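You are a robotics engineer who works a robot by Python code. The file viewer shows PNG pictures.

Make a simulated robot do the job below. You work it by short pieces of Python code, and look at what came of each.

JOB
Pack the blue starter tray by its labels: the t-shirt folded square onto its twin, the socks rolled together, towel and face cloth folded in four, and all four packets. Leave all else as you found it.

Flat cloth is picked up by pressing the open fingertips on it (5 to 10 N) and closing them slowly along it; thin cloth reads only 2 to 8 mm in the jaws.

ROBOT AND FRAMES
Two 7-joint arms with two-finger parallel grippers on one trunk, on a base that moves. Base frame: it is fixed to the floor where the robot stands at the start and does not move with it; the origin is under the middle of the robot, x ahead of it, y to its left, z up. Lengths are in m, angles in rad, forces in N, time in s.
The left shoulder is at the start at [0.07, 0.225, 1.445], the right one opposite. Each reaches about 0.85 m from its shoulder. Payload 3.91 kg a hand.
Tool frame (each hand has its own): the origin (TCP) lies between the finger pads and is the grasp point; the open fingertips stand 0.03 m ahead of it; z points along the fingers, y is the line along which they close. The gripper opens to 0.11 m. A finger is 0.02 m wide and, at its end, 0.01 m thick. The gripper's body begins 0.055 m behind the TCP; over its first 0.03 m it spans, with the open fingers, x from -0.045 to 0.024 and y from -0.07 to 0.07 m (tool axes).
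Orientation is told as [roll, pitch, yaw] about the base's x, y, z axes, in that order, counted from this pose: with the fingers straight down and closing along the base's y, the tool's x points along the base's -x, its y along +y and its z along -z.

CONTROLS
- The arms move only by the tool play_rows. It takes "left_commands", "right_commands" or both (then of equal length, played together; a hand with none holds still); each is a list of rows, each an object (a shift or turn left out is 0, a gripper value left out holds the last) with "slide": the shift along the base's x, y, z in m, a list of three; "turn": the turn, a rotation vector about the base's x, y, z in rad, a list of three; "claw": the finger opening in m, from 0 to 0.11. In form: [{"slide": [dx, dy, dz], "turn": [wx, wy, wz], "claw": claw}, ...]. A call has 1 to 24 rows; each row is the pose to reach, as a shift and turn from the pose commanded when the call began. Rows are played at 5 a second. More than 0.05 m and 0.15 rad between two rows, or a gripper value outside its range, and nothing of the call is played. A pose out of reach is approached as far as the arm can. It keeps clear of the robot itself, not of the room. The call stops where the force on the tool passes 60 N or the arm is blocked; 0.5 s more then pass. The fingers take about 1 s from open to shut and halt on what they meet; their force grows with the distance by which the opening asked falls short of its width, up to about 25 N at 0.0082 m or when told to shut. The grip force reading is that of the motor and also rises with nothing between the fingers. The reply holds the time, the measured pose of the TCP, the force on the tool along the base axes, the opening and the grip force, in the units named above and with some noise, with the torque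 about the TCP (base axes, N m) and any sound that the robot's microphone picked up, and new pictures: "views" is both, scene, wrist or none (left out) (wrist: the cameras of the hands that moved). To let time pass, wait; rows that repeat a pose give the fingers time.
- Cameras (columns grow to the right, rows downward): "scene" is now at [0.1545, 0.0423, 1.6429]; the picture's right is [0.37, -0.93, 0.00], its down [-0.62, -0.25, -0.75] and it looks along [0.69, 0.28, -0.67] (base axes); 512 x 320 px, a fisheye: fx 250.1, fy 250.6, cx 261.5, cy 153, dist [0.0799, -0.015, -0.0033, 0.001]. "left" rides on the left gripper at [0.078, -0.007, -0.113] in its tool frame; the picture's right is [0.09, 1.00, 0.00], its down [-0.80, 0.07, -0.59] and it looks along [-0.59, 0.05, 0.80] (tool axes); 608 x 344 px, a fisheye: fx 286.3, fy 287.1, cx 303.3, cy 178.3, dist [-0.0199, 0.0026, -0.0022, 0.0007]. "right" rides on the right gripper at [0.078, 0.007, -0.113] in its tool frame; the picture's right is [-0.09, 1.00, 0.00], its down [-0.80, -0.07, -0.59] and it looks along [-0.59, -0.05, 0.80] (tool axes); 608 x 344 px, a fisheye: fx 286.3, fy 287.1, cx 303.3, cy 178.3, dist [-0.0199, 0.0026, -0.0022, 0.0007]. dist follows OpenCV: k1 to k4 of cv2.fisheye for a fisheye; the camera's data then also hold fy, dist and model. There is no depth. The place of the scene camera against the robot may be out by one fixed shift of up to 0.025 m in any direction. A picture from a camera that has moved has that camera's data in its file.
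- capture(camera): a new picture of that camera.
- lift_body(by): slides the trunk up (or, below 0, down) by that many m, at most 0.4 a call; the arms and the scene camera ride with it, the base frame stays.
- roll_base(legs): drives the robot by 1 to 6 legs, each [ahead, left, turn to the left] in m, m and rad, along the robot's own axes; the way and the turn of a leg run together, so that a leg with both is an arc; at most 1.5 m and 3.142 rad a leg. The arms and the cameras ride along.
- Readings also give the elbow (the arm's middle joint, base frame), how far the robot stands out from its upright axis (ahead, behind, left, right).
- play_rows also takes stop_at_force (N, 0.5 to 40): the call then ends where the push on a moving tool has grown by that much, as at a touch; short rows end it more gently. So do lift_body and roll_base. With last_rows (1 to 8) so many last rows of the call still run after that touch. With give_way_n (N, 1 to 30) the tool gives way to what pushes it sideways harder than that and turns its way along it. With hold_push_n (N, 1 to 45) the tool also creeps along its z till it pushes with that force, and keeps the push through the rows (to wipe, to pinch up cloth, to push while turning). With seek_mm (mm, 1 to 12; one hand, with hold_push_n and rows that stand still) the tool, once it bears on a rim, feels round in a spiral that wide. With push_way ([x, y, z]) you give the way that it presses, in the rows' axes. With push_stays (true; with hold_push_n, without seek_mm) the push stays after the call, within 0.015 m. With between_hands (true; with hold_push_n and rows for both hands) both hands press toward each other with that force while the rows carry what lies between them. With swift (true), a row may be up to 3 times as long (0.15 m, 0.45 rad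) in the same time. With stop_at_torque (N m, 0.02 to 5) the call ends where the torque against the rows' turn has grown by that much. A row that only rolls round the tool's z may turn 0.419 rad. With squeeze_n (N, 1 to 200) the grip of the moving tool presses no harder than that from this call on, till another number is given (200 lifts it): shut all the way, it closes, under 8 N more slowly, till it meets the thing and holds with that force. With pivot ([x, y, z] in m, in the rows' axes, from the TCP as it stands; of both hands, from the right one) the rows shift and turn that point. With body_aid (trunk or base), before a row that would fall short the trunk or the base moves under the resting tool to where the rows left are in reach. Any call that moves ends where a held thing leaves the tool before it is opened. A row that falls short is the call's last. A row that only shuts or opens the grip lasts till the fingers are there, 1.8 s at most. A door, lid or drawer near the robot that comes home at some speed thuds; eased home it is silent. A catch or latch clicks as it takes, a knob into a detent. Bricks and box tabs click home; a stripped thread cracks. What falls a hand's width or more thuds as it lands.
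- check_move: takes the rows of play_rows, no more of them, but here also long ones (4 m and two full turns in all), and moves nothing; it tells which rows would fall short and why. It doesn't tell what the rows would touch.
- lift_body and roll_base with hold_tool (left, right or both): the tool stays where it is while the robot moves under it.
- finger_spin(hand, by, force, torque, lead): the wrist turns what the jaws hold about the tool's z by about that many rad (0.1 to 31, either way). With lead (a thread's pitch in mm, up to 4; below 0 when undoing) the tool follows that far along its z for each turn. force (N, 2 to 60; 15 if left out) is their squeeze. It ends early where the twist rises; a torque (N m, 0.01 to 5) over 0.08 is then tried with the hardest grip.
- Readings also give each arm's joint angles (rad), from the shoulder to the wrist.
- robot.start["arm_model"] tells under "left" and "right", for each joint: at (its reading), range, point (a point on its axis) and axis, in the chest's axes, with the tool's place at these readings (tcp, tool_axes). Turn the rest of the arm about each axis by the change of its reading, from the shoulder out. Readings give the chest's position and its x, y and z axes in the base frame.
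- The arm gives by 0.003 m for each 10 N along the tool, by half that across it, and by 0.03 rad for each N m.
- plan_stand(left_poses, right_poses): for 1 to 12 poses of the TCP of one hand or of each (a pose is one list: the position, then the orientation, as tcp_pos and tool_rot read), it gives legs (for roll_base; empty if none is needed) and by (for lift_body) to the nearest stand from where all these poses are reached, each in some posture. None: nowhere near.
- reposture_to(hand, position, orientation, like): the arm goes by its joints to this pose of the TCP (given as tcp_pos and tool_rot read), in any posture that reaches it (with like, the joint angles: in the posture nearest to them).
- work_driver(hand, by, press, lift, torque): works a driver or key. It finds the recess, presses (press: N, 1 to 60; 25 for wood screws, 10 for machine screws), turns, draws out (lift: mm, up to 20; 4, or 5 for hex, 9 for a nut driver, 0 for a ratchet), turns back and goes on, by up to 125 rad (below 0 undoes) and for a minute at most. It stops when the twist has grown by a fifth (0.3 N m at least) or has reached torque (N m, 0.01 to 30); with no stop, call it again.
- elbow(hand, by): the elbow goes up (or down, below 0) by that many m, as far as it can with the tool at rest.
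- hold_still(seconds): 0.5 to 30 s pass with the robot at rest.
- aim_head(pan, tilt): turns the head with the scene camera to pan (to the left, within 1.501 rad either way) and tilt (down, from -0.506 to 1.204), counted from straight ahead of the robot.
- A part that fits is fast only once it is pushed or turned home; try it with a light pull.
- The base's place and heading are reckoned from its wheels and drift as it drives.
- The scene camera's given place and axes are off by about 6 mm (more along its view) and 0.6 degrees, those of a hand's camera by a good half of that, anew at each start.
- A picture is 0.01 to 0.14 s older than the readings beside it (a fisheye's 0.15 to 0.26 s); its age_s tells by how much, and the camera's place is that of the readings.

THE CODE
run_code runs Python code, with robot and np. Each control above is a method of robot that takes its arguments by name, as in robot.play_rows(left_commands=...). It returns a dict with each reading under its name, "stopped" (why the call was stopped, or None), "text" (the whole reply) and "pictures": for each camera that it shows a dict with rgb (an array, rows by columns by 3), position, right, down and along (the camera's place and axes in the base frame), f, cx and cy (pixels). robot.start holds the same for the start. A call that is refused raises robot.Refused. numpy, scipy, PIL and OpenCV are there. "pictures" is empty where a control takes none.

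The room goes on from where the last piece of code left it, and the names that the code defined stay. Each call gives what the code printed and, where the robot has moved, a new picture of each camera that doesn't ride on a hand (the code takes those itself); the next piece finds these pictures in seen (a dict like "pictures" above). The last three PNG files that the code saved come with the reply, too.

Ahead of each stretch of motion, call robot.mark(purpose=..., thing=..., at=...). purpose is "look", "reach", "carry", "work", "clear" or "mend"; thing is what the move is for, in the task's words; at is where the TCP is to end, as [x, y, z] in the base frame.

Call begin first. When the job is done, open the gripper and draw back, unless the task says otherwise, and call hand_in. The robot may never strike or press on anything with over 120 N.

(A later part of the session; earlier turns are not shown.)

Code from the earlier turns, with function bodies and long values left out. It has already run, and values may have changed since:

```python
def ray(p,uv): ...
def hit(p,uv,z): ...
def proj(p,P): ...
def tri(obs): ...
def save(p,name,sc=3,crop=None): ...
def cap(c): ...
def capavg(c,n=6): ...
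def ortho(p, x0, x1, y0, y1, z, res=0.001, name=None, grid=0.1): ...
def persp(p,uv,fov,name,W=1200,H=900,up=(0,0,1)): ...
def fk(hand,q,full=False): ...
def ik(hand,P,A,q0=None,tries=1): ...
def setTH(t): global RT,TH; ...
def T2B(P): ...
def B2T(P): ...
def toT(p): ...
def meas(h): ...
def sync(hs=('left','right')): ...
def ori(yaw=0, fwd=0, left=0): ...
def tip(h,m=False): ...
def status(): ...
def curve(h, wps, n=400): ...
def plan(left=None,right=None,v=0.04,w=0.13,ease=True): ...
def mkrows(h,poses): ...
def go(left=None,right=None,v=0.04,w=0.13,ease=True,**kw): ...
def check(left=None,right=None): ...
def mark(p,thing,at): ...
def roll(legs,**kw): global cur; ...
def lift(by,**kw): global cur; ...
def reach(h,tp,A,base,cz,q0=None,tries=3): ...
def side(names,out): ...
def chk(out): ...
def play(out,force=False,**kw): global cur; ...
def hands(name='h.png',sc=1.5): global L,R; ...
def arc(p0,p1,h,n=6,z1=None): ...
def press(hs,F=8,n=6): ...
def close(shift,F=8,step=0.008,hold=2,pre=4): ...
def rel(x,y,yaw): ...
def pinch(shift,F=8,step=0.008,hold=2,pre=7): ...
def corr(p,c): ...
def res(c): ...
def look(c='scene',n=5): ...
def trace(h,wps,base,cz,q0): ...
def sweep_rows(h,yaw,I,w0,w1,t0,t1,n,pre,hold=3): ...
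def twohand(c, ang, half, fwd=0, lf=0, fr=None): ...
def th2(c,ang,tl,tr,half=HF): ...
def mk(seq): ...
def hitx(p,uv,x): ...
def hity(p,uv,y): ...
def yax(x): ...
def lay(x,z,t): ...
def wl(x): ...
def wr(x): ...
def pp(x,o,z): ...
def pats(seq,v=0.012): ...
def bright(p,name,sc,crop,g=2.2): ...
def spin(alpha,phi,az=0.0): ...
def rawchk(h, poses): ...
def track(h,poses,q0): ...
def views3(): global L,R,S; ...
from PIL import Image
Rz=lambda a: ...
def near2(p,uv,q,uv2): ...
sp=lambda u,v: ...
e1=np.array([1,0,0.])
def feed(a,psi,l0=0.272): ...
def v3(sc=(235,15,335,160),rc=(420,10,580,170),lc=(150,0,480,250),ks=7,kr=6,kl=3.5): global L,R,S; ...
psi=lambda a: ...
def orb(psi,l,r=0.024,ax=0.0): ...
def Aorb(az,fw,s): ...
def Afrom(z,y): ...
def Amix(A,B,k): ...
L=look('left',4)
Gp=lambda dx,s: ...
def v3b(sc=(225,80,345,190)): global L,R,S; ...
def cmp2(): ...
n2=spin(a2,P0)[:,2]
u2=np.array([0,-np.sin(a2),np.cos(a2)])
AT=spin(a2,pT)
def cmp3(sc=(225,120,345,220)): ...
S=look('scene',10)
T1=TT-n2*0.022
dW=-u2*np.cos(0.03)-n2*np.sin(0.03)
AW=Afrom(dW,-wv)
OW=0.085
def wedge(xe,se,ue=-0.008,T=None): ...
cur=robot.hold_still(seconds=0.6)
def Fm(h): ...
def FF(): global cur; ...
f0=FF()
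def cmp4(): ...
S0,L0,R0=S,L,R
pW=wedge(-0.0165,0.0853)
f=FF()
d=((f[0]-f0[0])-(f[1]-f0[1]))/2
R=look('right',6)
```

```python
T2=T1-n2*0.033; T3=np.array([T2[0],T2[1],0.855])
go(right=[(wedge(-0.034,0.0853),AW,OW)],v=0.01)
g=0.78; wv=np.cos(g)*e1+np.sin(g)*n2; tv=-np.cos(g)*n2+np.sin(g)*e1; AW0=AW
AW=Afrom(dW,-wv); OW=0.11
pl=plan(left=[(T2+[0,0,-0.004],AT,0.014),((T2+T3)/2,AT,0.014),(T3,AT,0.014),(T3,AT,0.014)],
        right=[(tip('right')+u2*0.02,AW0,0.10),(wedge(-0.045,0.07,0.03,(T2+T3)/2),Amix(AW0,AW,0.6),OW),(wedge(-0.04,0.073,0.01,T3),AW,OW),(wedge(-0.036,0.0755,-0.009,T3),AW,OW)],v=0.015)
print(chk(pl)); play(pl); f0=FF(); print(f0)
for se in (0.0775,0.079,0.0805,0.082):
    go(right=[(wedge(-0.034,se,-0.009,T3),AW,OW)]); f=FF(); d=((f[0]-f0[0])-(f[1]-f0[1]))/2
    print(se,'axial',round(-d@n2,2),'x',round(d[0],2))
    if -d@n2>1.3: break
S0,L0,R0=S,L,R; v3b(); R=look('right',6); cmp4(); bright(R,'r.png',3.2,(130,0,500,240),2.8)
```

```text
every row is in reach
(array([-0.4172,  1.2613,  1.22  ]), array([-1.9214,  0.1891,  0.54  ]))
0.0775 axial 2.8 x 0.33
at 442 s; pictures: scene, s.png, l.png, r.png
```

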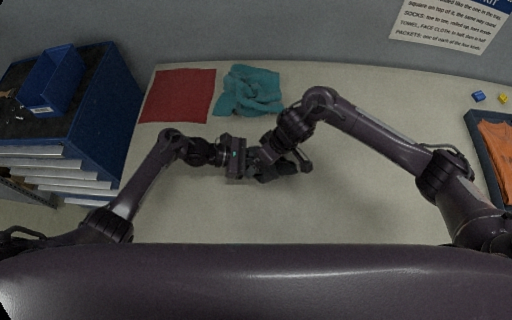

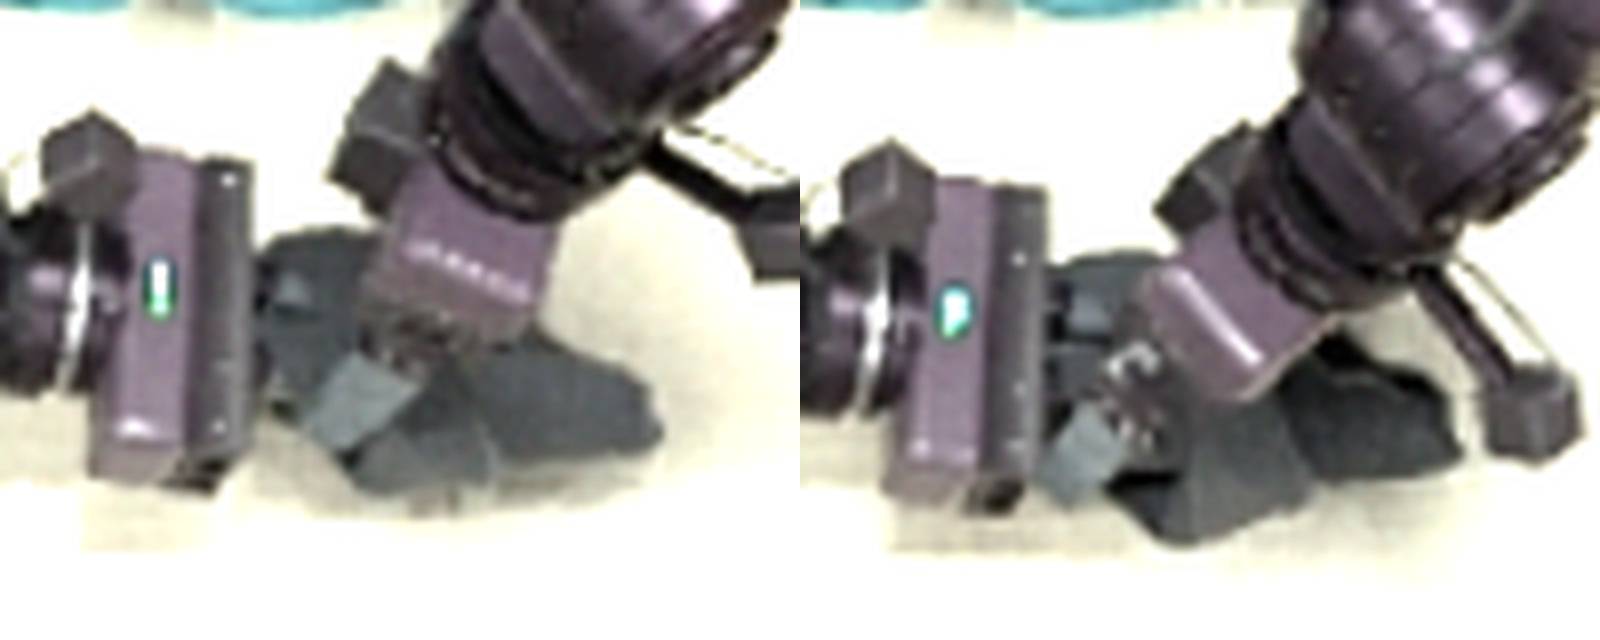

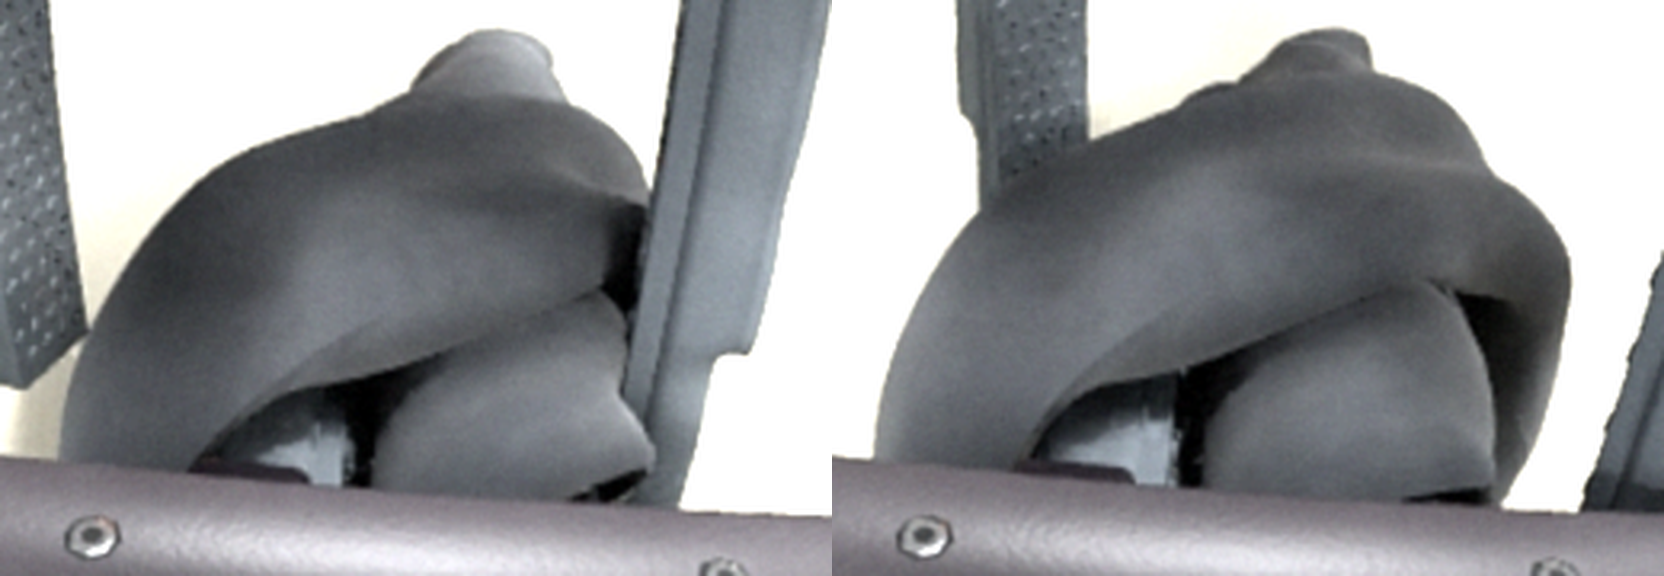

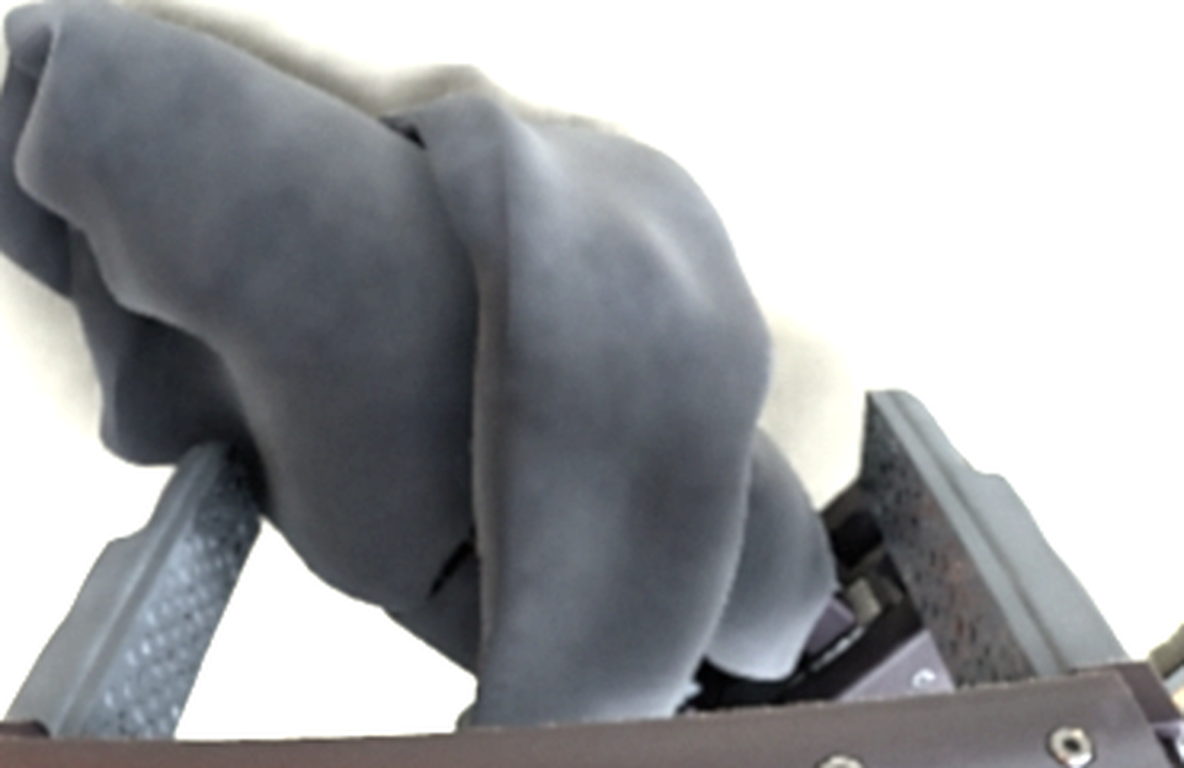

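```python
from PIL import ImageDraw
R=look('right',10); bright(R,'r.png',9,(330,100,450,230),3.0)
im=Image.open('r.png').convert('RGB'); dr=ImageDraw.Draw(im); Tm=tip('left')
for s,c in ((0.085,'red'),(0.080,'yellow'),(0.075,'lime'),(0.070,'cyan')):
    pts=[Tm+e1*x-n2*s+u2*u for x,u in ((-0.007,0.011),(-0.025,0.011),(-0.025,-0.011))]
    uv=(proj(R,pts)+0.5-[330,100])*9; dr.line([tuple(p) for p in uv],fill=c,width=1)
pts=[Tm+e1*x-n2*0.085+u2*u for x,u in ((0.07,0.024),(-0.07,0.024),(-0.07,-0.024))]; uv=(proj(R,pts)+0.5-[330,100])*9; dr.line([tuple(p) for p in uv],fill='magenta',width=1)
im.save('r.png')
```

```text
at 442 s; pictures: r.png
```

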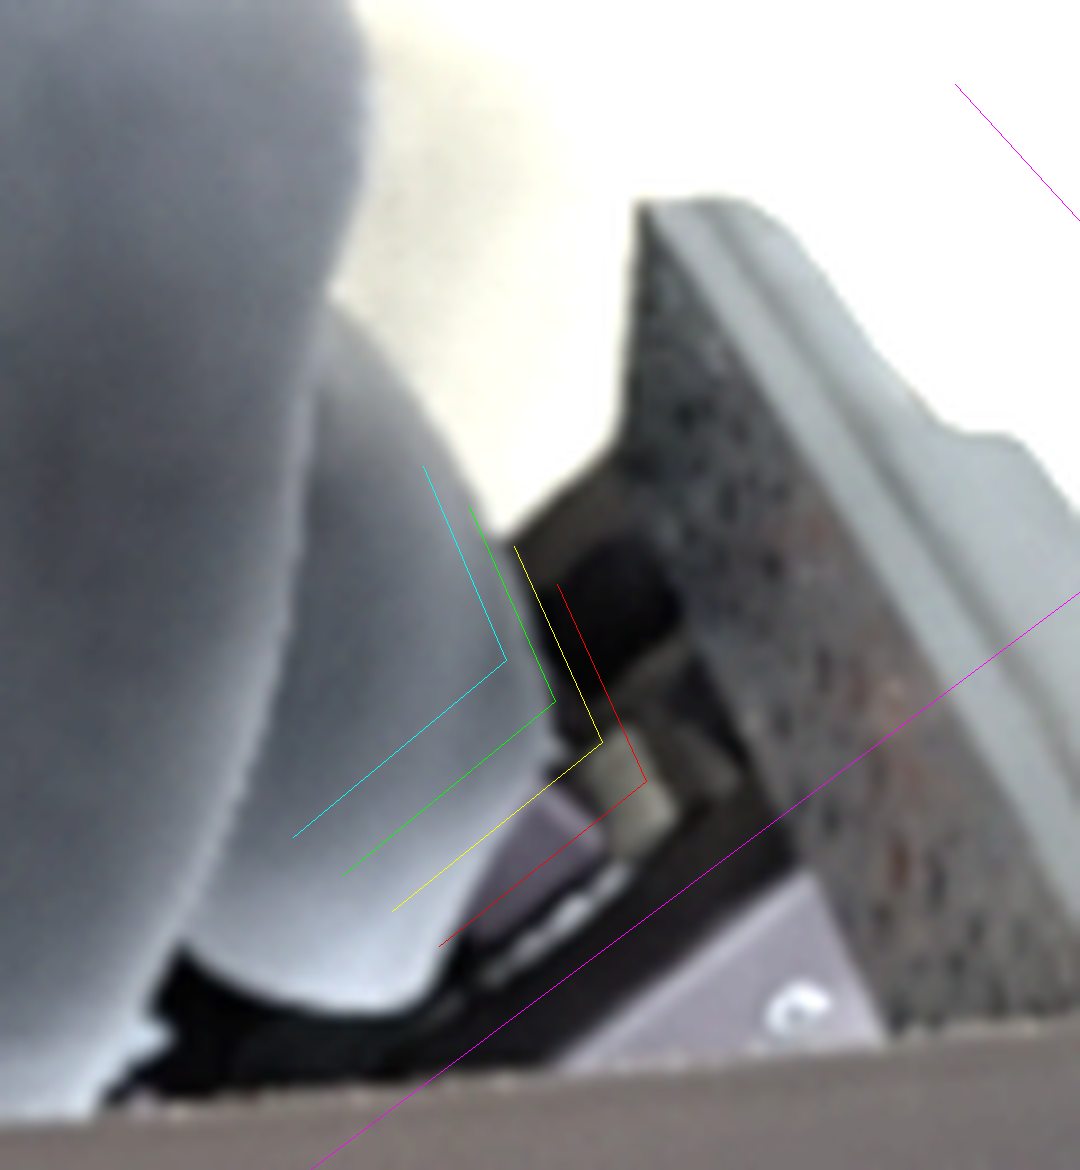

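```python
go(right=[(wedge(-0.034,0.0745,-0.005,T3),AW,OW),(wedge(-0.034,0.0755,-0.001,T3),AW,OW)],v=0.006); f0=FF()
for se in (0.078,0.080,0.0815,0.083):
    go(right=[(wedge(-0.034,se,-0.001,T3),AW,OW)]); f=FF(); d=((f[0]-f0[0])-(f[1]-f0[1]))/2
    print(se,'axial',round(-d@n2,2),'x',round(d[0],2))
    if -d@n2>1.5: break
SE=se-0.0005
for xe in (-0.026,-0.022,-0.0195,-0.0175):
    go(right=[(wedge(xe,SE,-0.001,T3),AW,OW)],v=0.004); f=FF(); d=((f[0]-f0[0])-(f[1]-f0[1]))/2
    print(xe,'axial',round(-d@n2,2),'x',round(d[0],2),cur['left_width'])
    if d[0]>4.5: break
S0,L0,R0=S,L,R; v3b(); R=look('right',6); cmp4(); bright(R,'r.png',7,(300,90,460,230),3.0)
```

```text
0.078 axial 0.68 x -0.1
0.08 axial 0.57 x -0.27
0.0815 axial 2.53 x -0.78
-0.026 axial 2.46 x 2.1 0.0137
-0.022 axial 2.02 x 2.41 0.0137
-0.0195 axial 2.45 x 2.5 0.0133
-0.0175 axial 2.32 x 4.1 0.0133
at 453 s; pictures: scene, s.png, l.png, r.png
```

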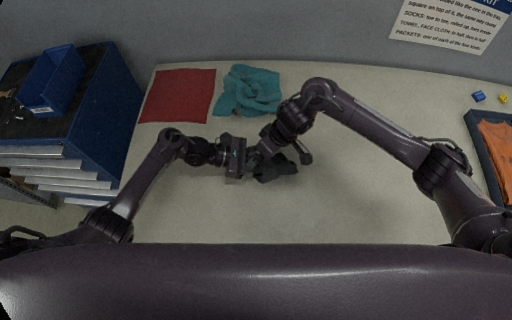

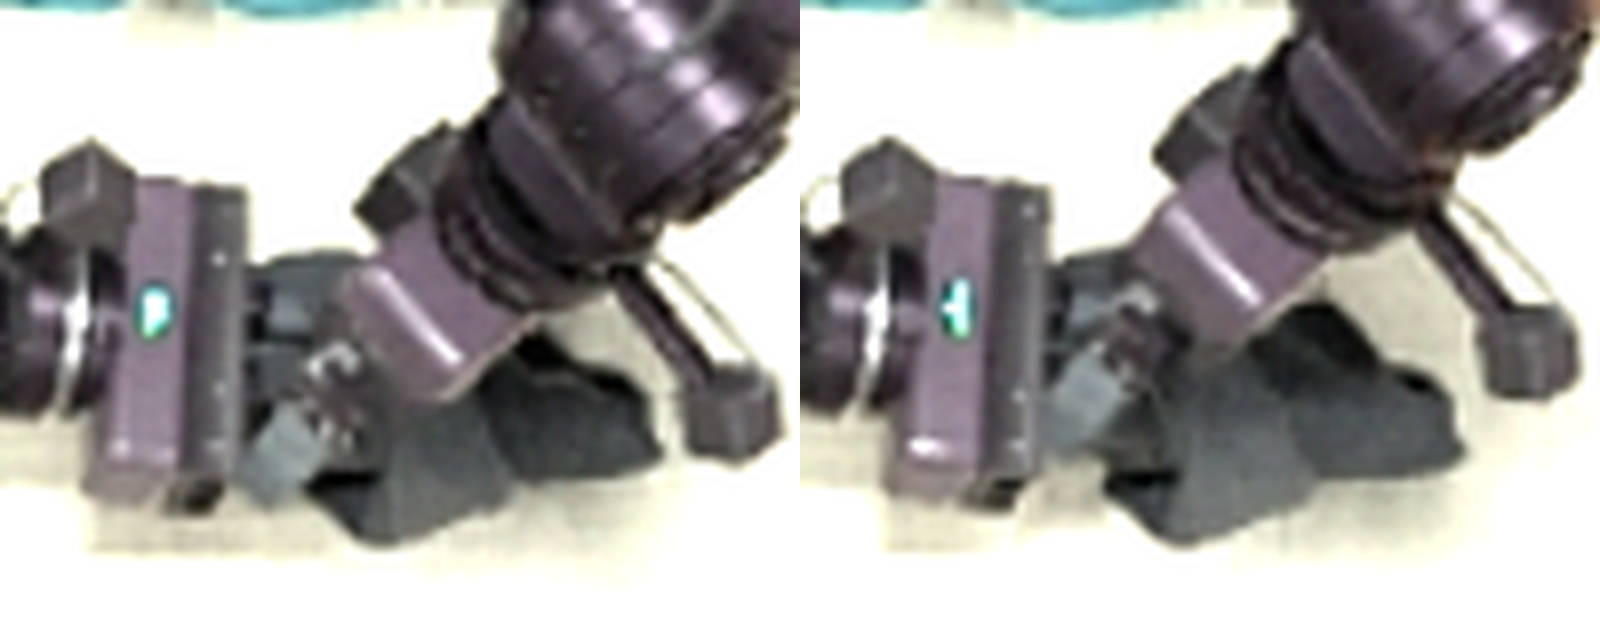

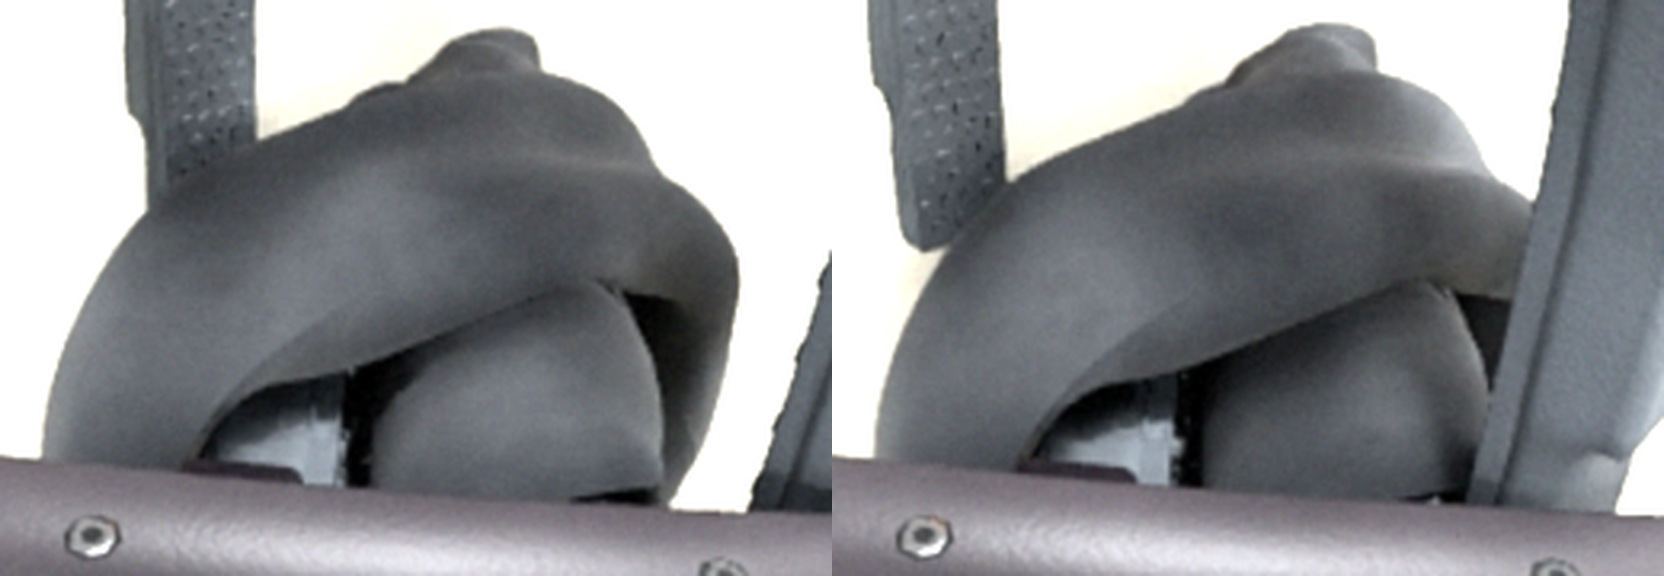

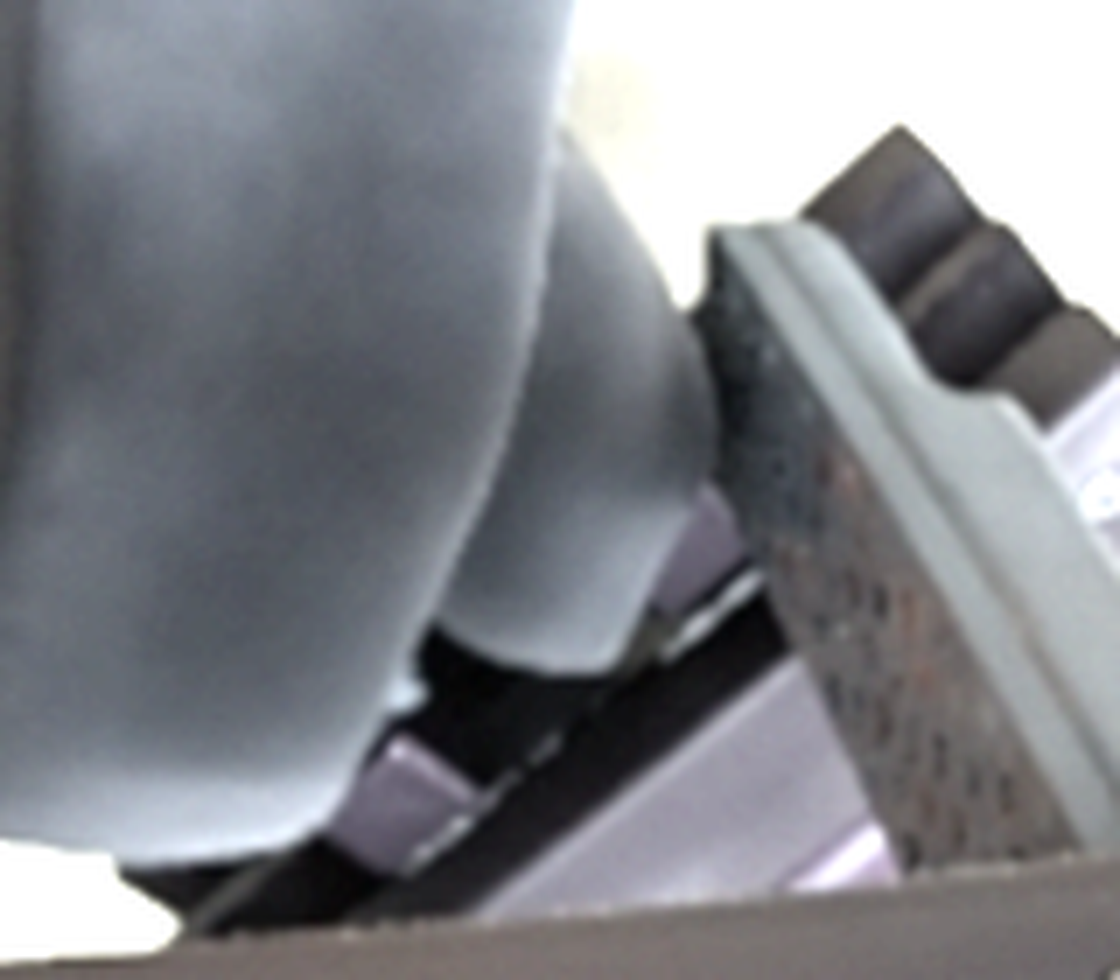

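```python
S0,L0,R0=S,L,R
go(left=[(T3-n2*0.008,AT,None),(T3-n2*0.019,AT,None)],right=[(wedge(-0.0165,SE,-0.003,T3),AW,OW),(wedge(-0.016,SE,-0.011,T3),AW,OW)],v=0.004)
f=FF(); d=((f[0]-f0[0])-(f[1]-f0[1]))/2; print('axial',round(-d@n2,2),'x',round(d[0],2),cur['left_width'])
v3b(); R=look('right',6); cmp4(); bright(R,'r.png',3.2,(130,0,500,240),2.8)
```

```text
axial -5.9 x 7.35 0.0121
at 455 s; pictures: scene, s.png, l.png, r.png
```

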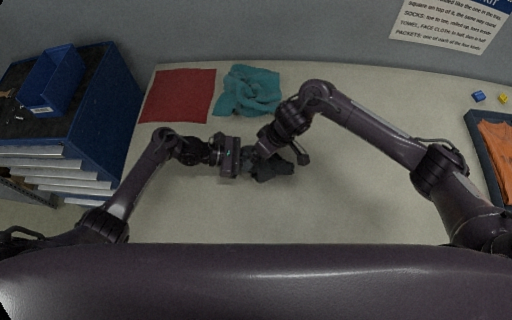

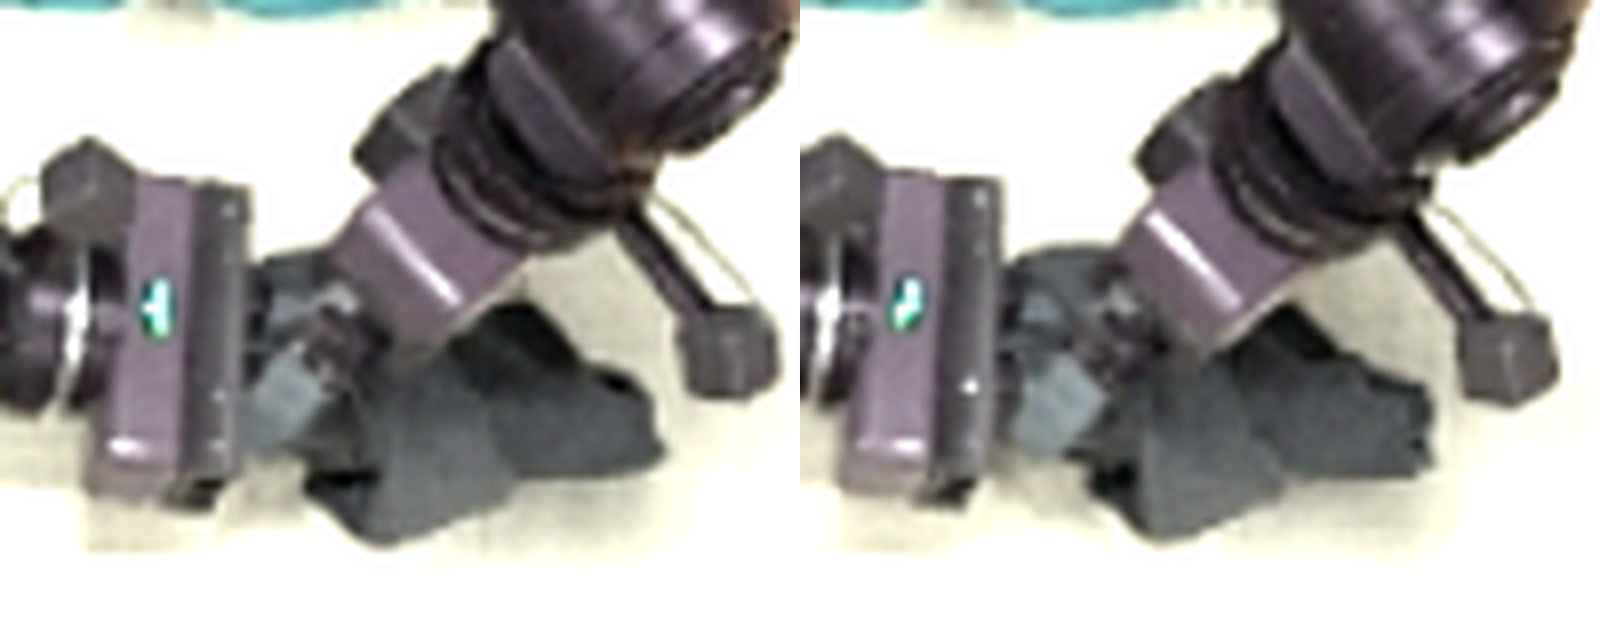

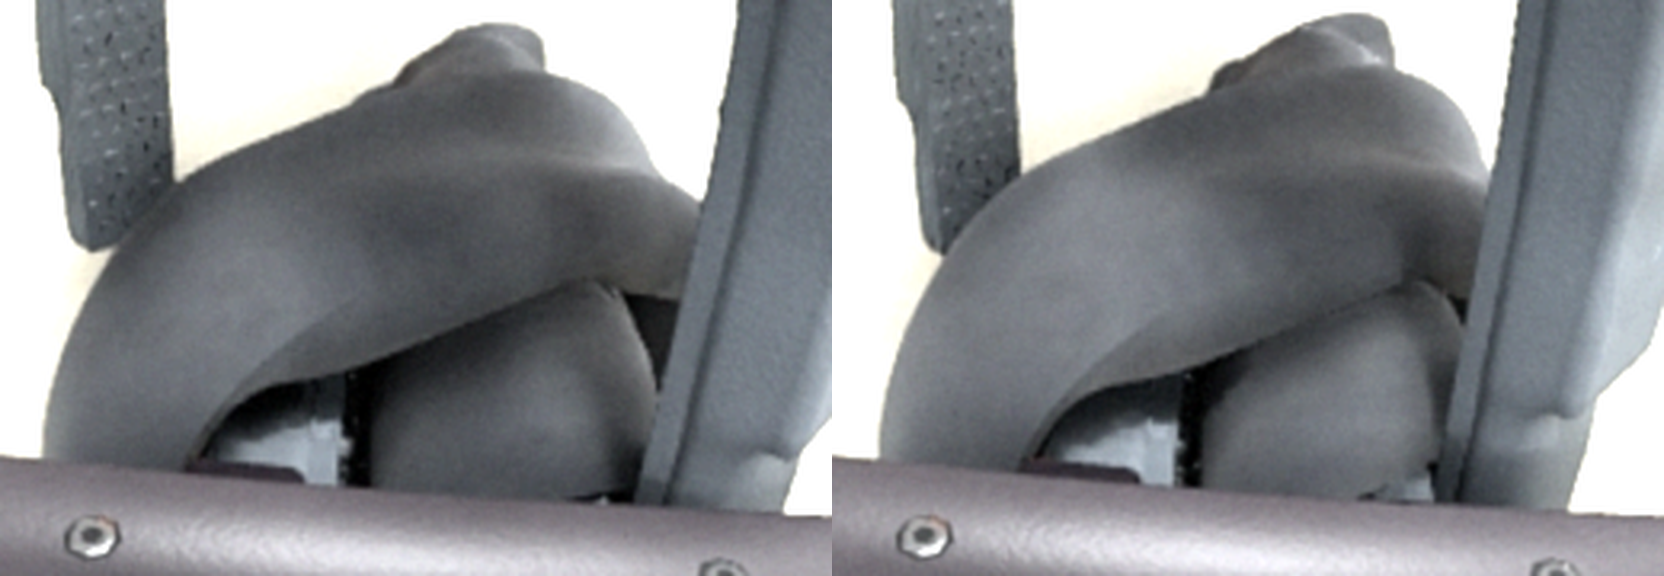

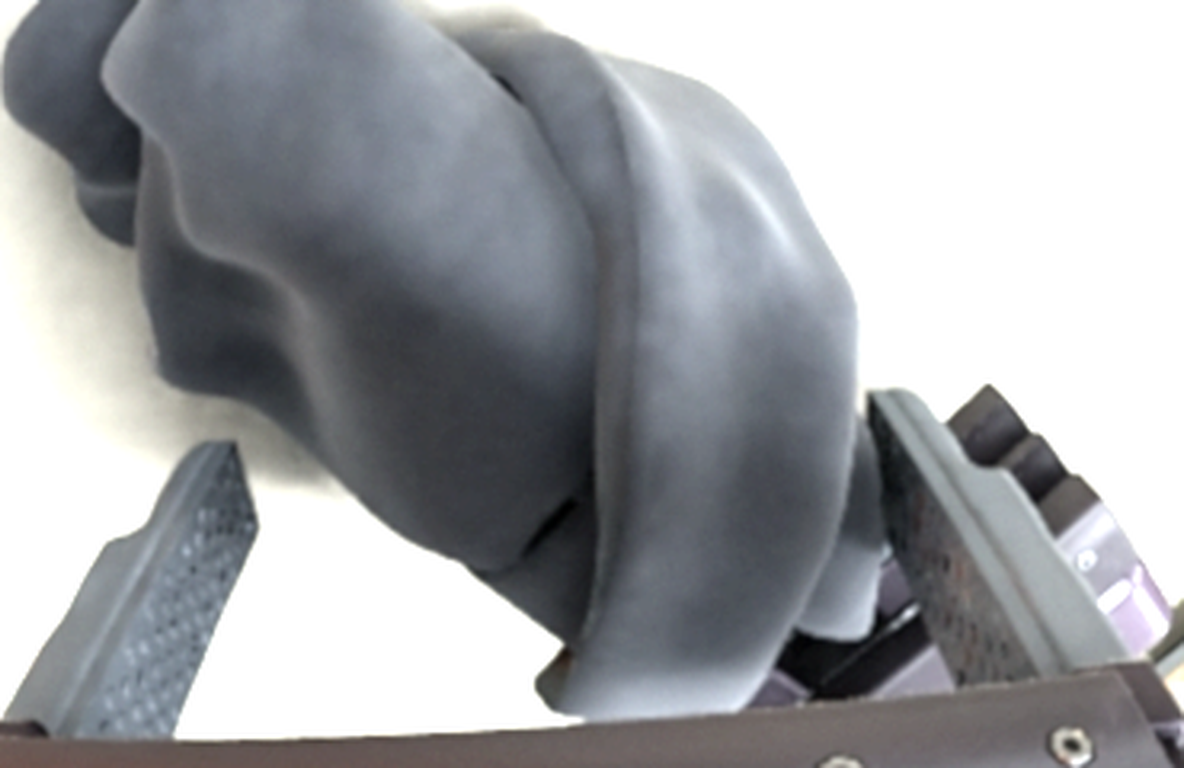

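```python
S0,L0,R0=S,L,R
go(left=[(T3-n2*0.035,AT,None)],right=[(wedge(-0.0155,SE,-0.011,T3),AW,OW)],v=0.004)
f=FF(); d=((f[0]-f0[0])-(f[1]-f0[1]))/2; print('axial',round(-d@n2,2),'x',round(d[0],2),cur['left_width'])
v3b(); R=look('right',6); cmp4(); bright(R,'r.png',3.2,(130,0,500,240),2.8)
```

```text
axial -7.26 x 7.54 0.0121
at 458 s; pictures: scene, s.png, l.png, r.png
```

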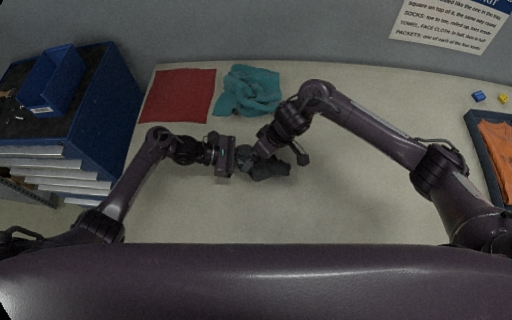

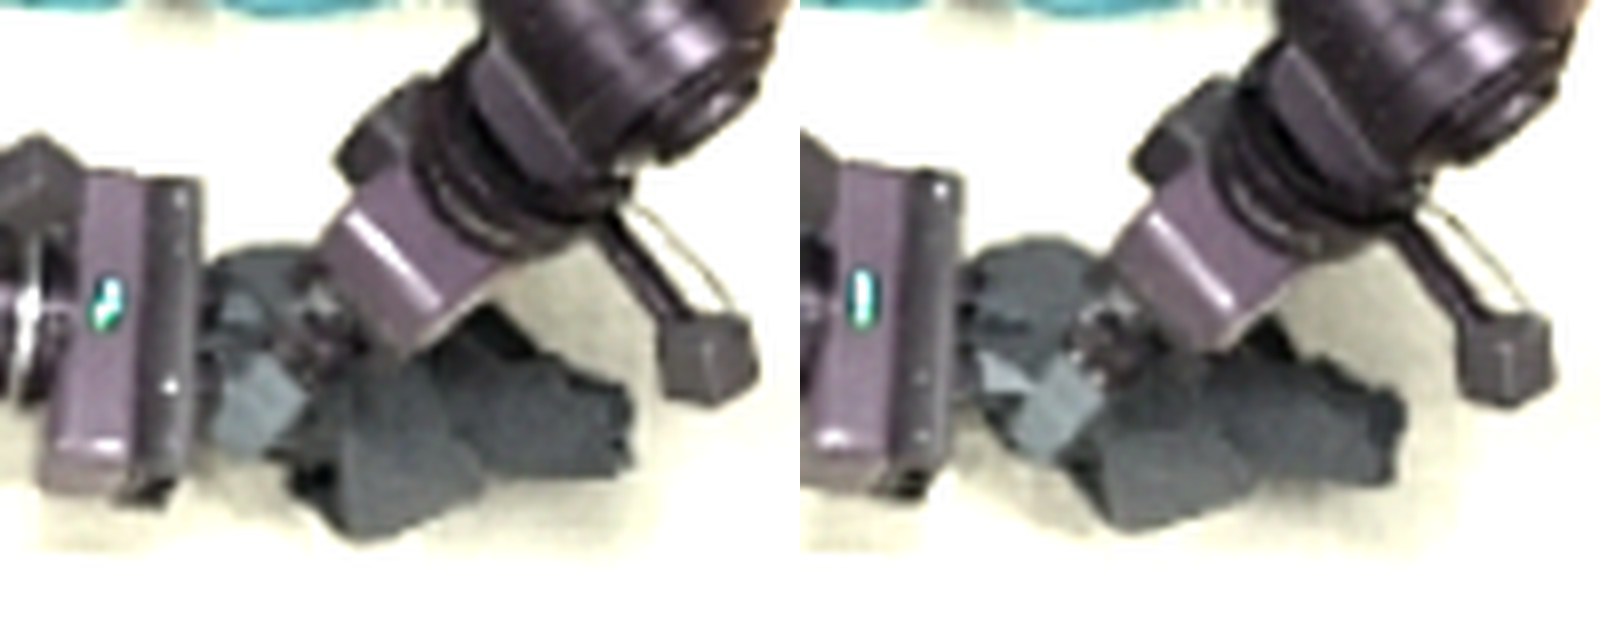

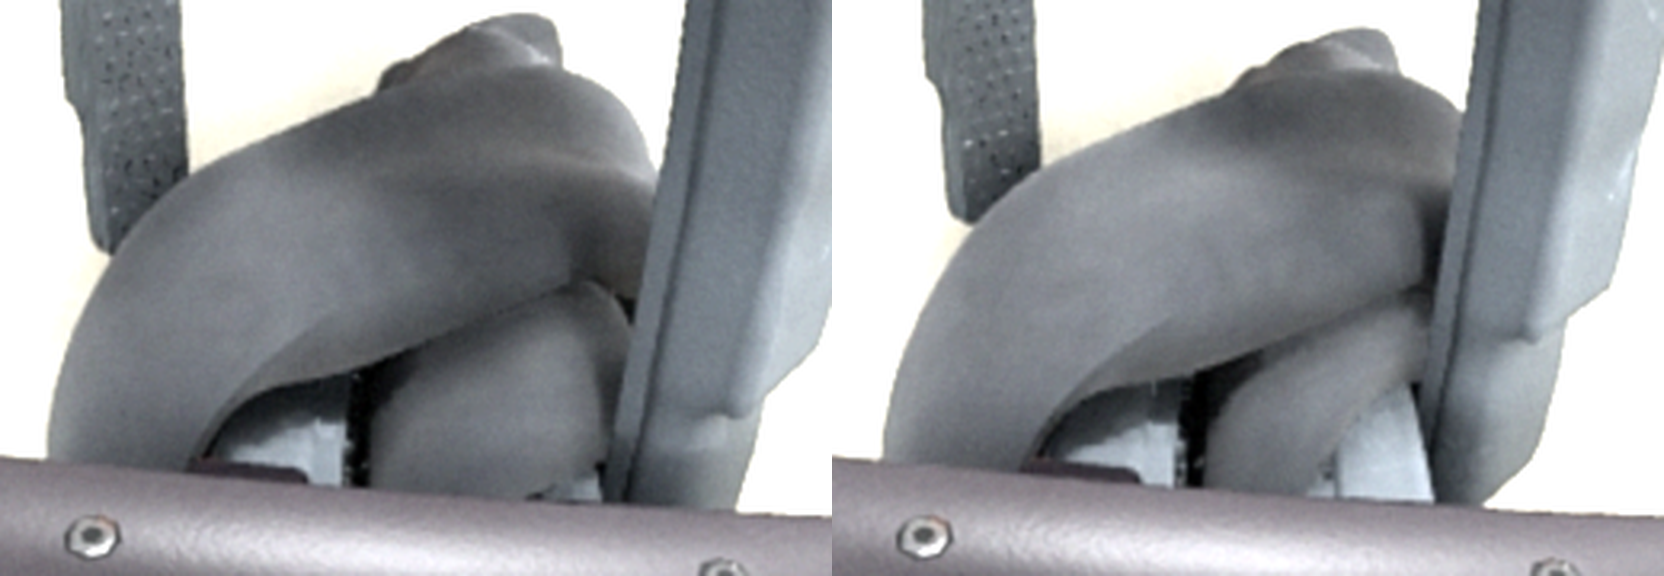

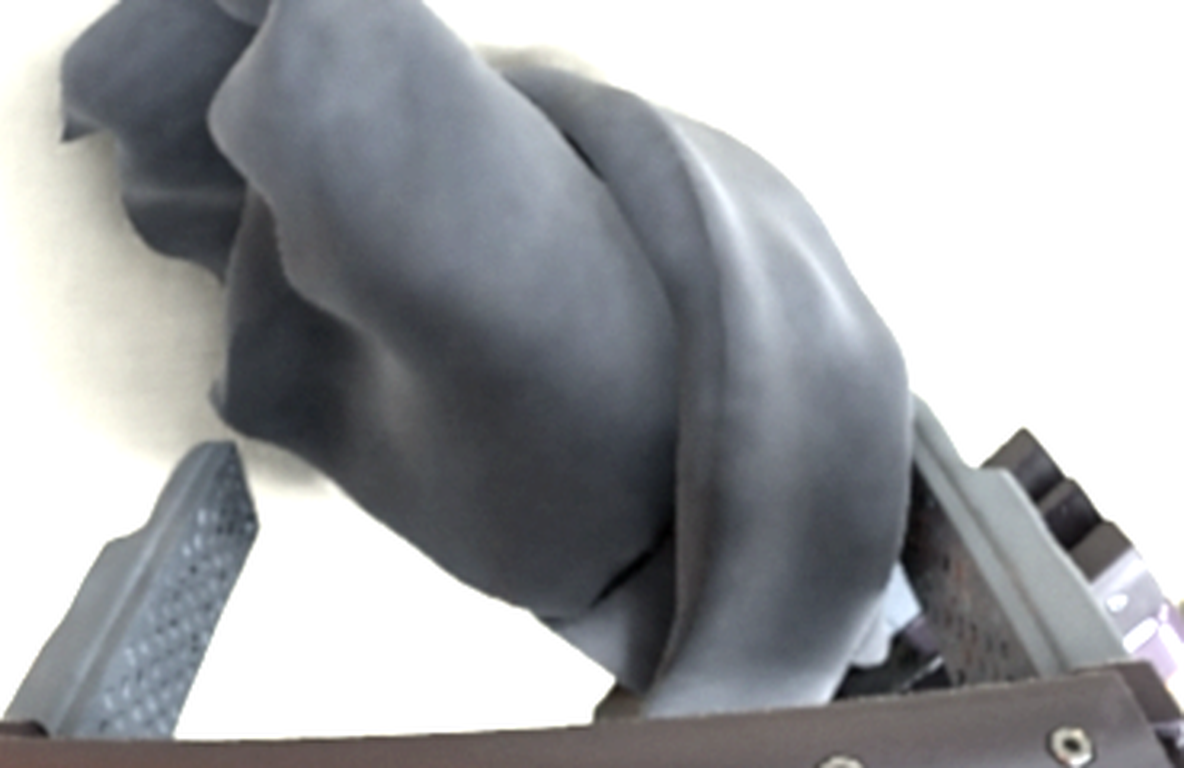

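```python
S0,L0,R0=S,L,R
go(left=[(T3-n2*0.035+e1*0.0025,AT,0.019),(T3-n2*0.035+e1*0.005,AT,0.025)],v=0.004)
robot.hold_still(seconds=0.6)
f=FF(); d=((f[0]-f0[0])-(f[1]-f0[1]))/2; print('axial',round(-d@n2,2),'x',round(d[0],2),cur['left_width'])
v3b(); R=look('right',6); S=look('scene',12); cmp4(); bright(R,'r.png',3.2,(130,0,500,240),2.8); bright(L,'l.png',6,(220,110,400,235),3.2)
```

```text
axial -6.31 x 7.85 0.0234
at 460 s; pictures: scene, s.png, r.png, l.png
```

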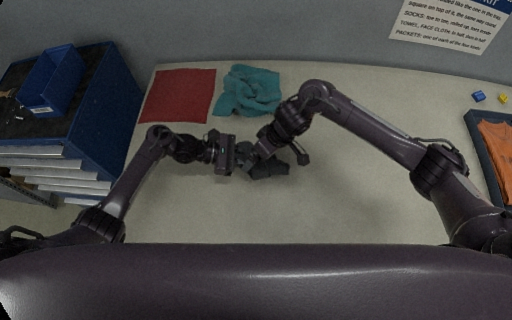

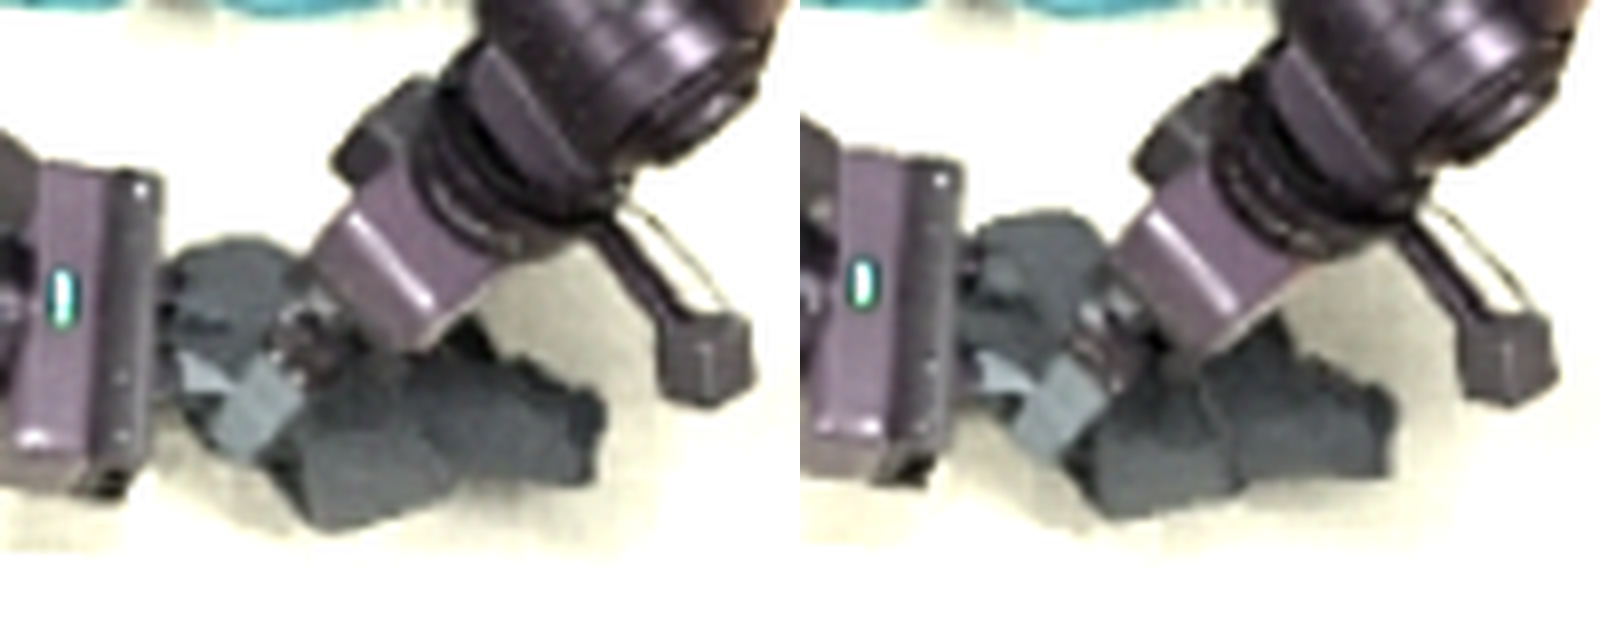

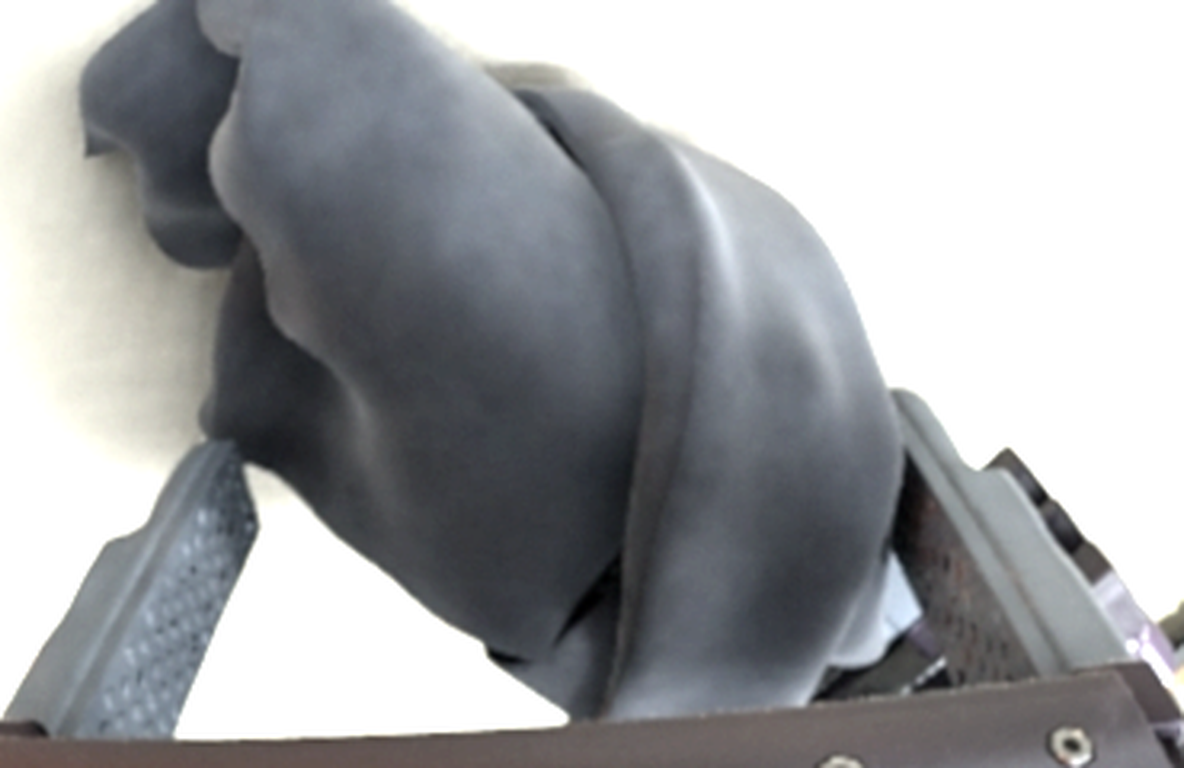

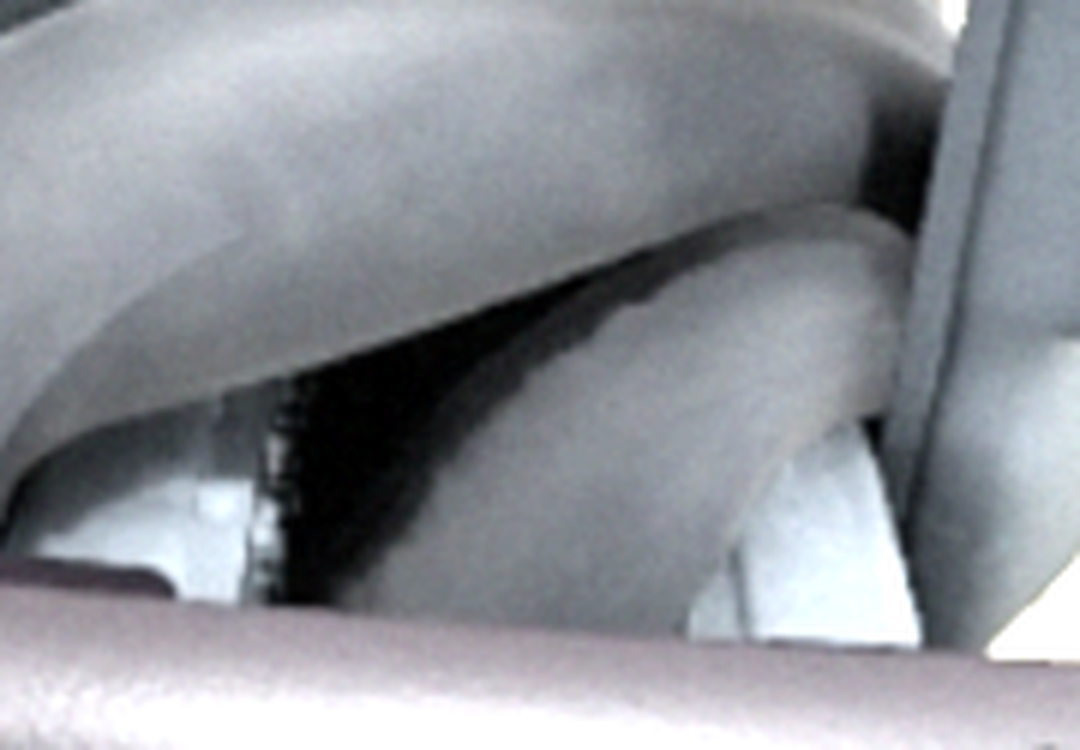

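```python
S0,L0,R0=S,L,R
go(left=[(T3-n2*0.04+e1*0.001,AT,0.017),(T3-n2*0.056+e1*0.0005,AT,0.017)],v=0.004)
f=FF(); d=((f[0]-f0[0])-(f[1]-f0[1]))/2; print('axial',round(-d@n2,2),'x',round(d[0],2),cur['left_width'])
v3b(); R=look('right',6); S=look('scene',12); cmp4(); bright(R,'r.png',3.2,(130,0,500,240),2.8); bright(L,'l.png',4,(170,40,440,235),3.0)
```

```text
axial -7.82 x 9.11 0.0156
at 462 s; pictures: scene, s.png, r.png, l.png
```

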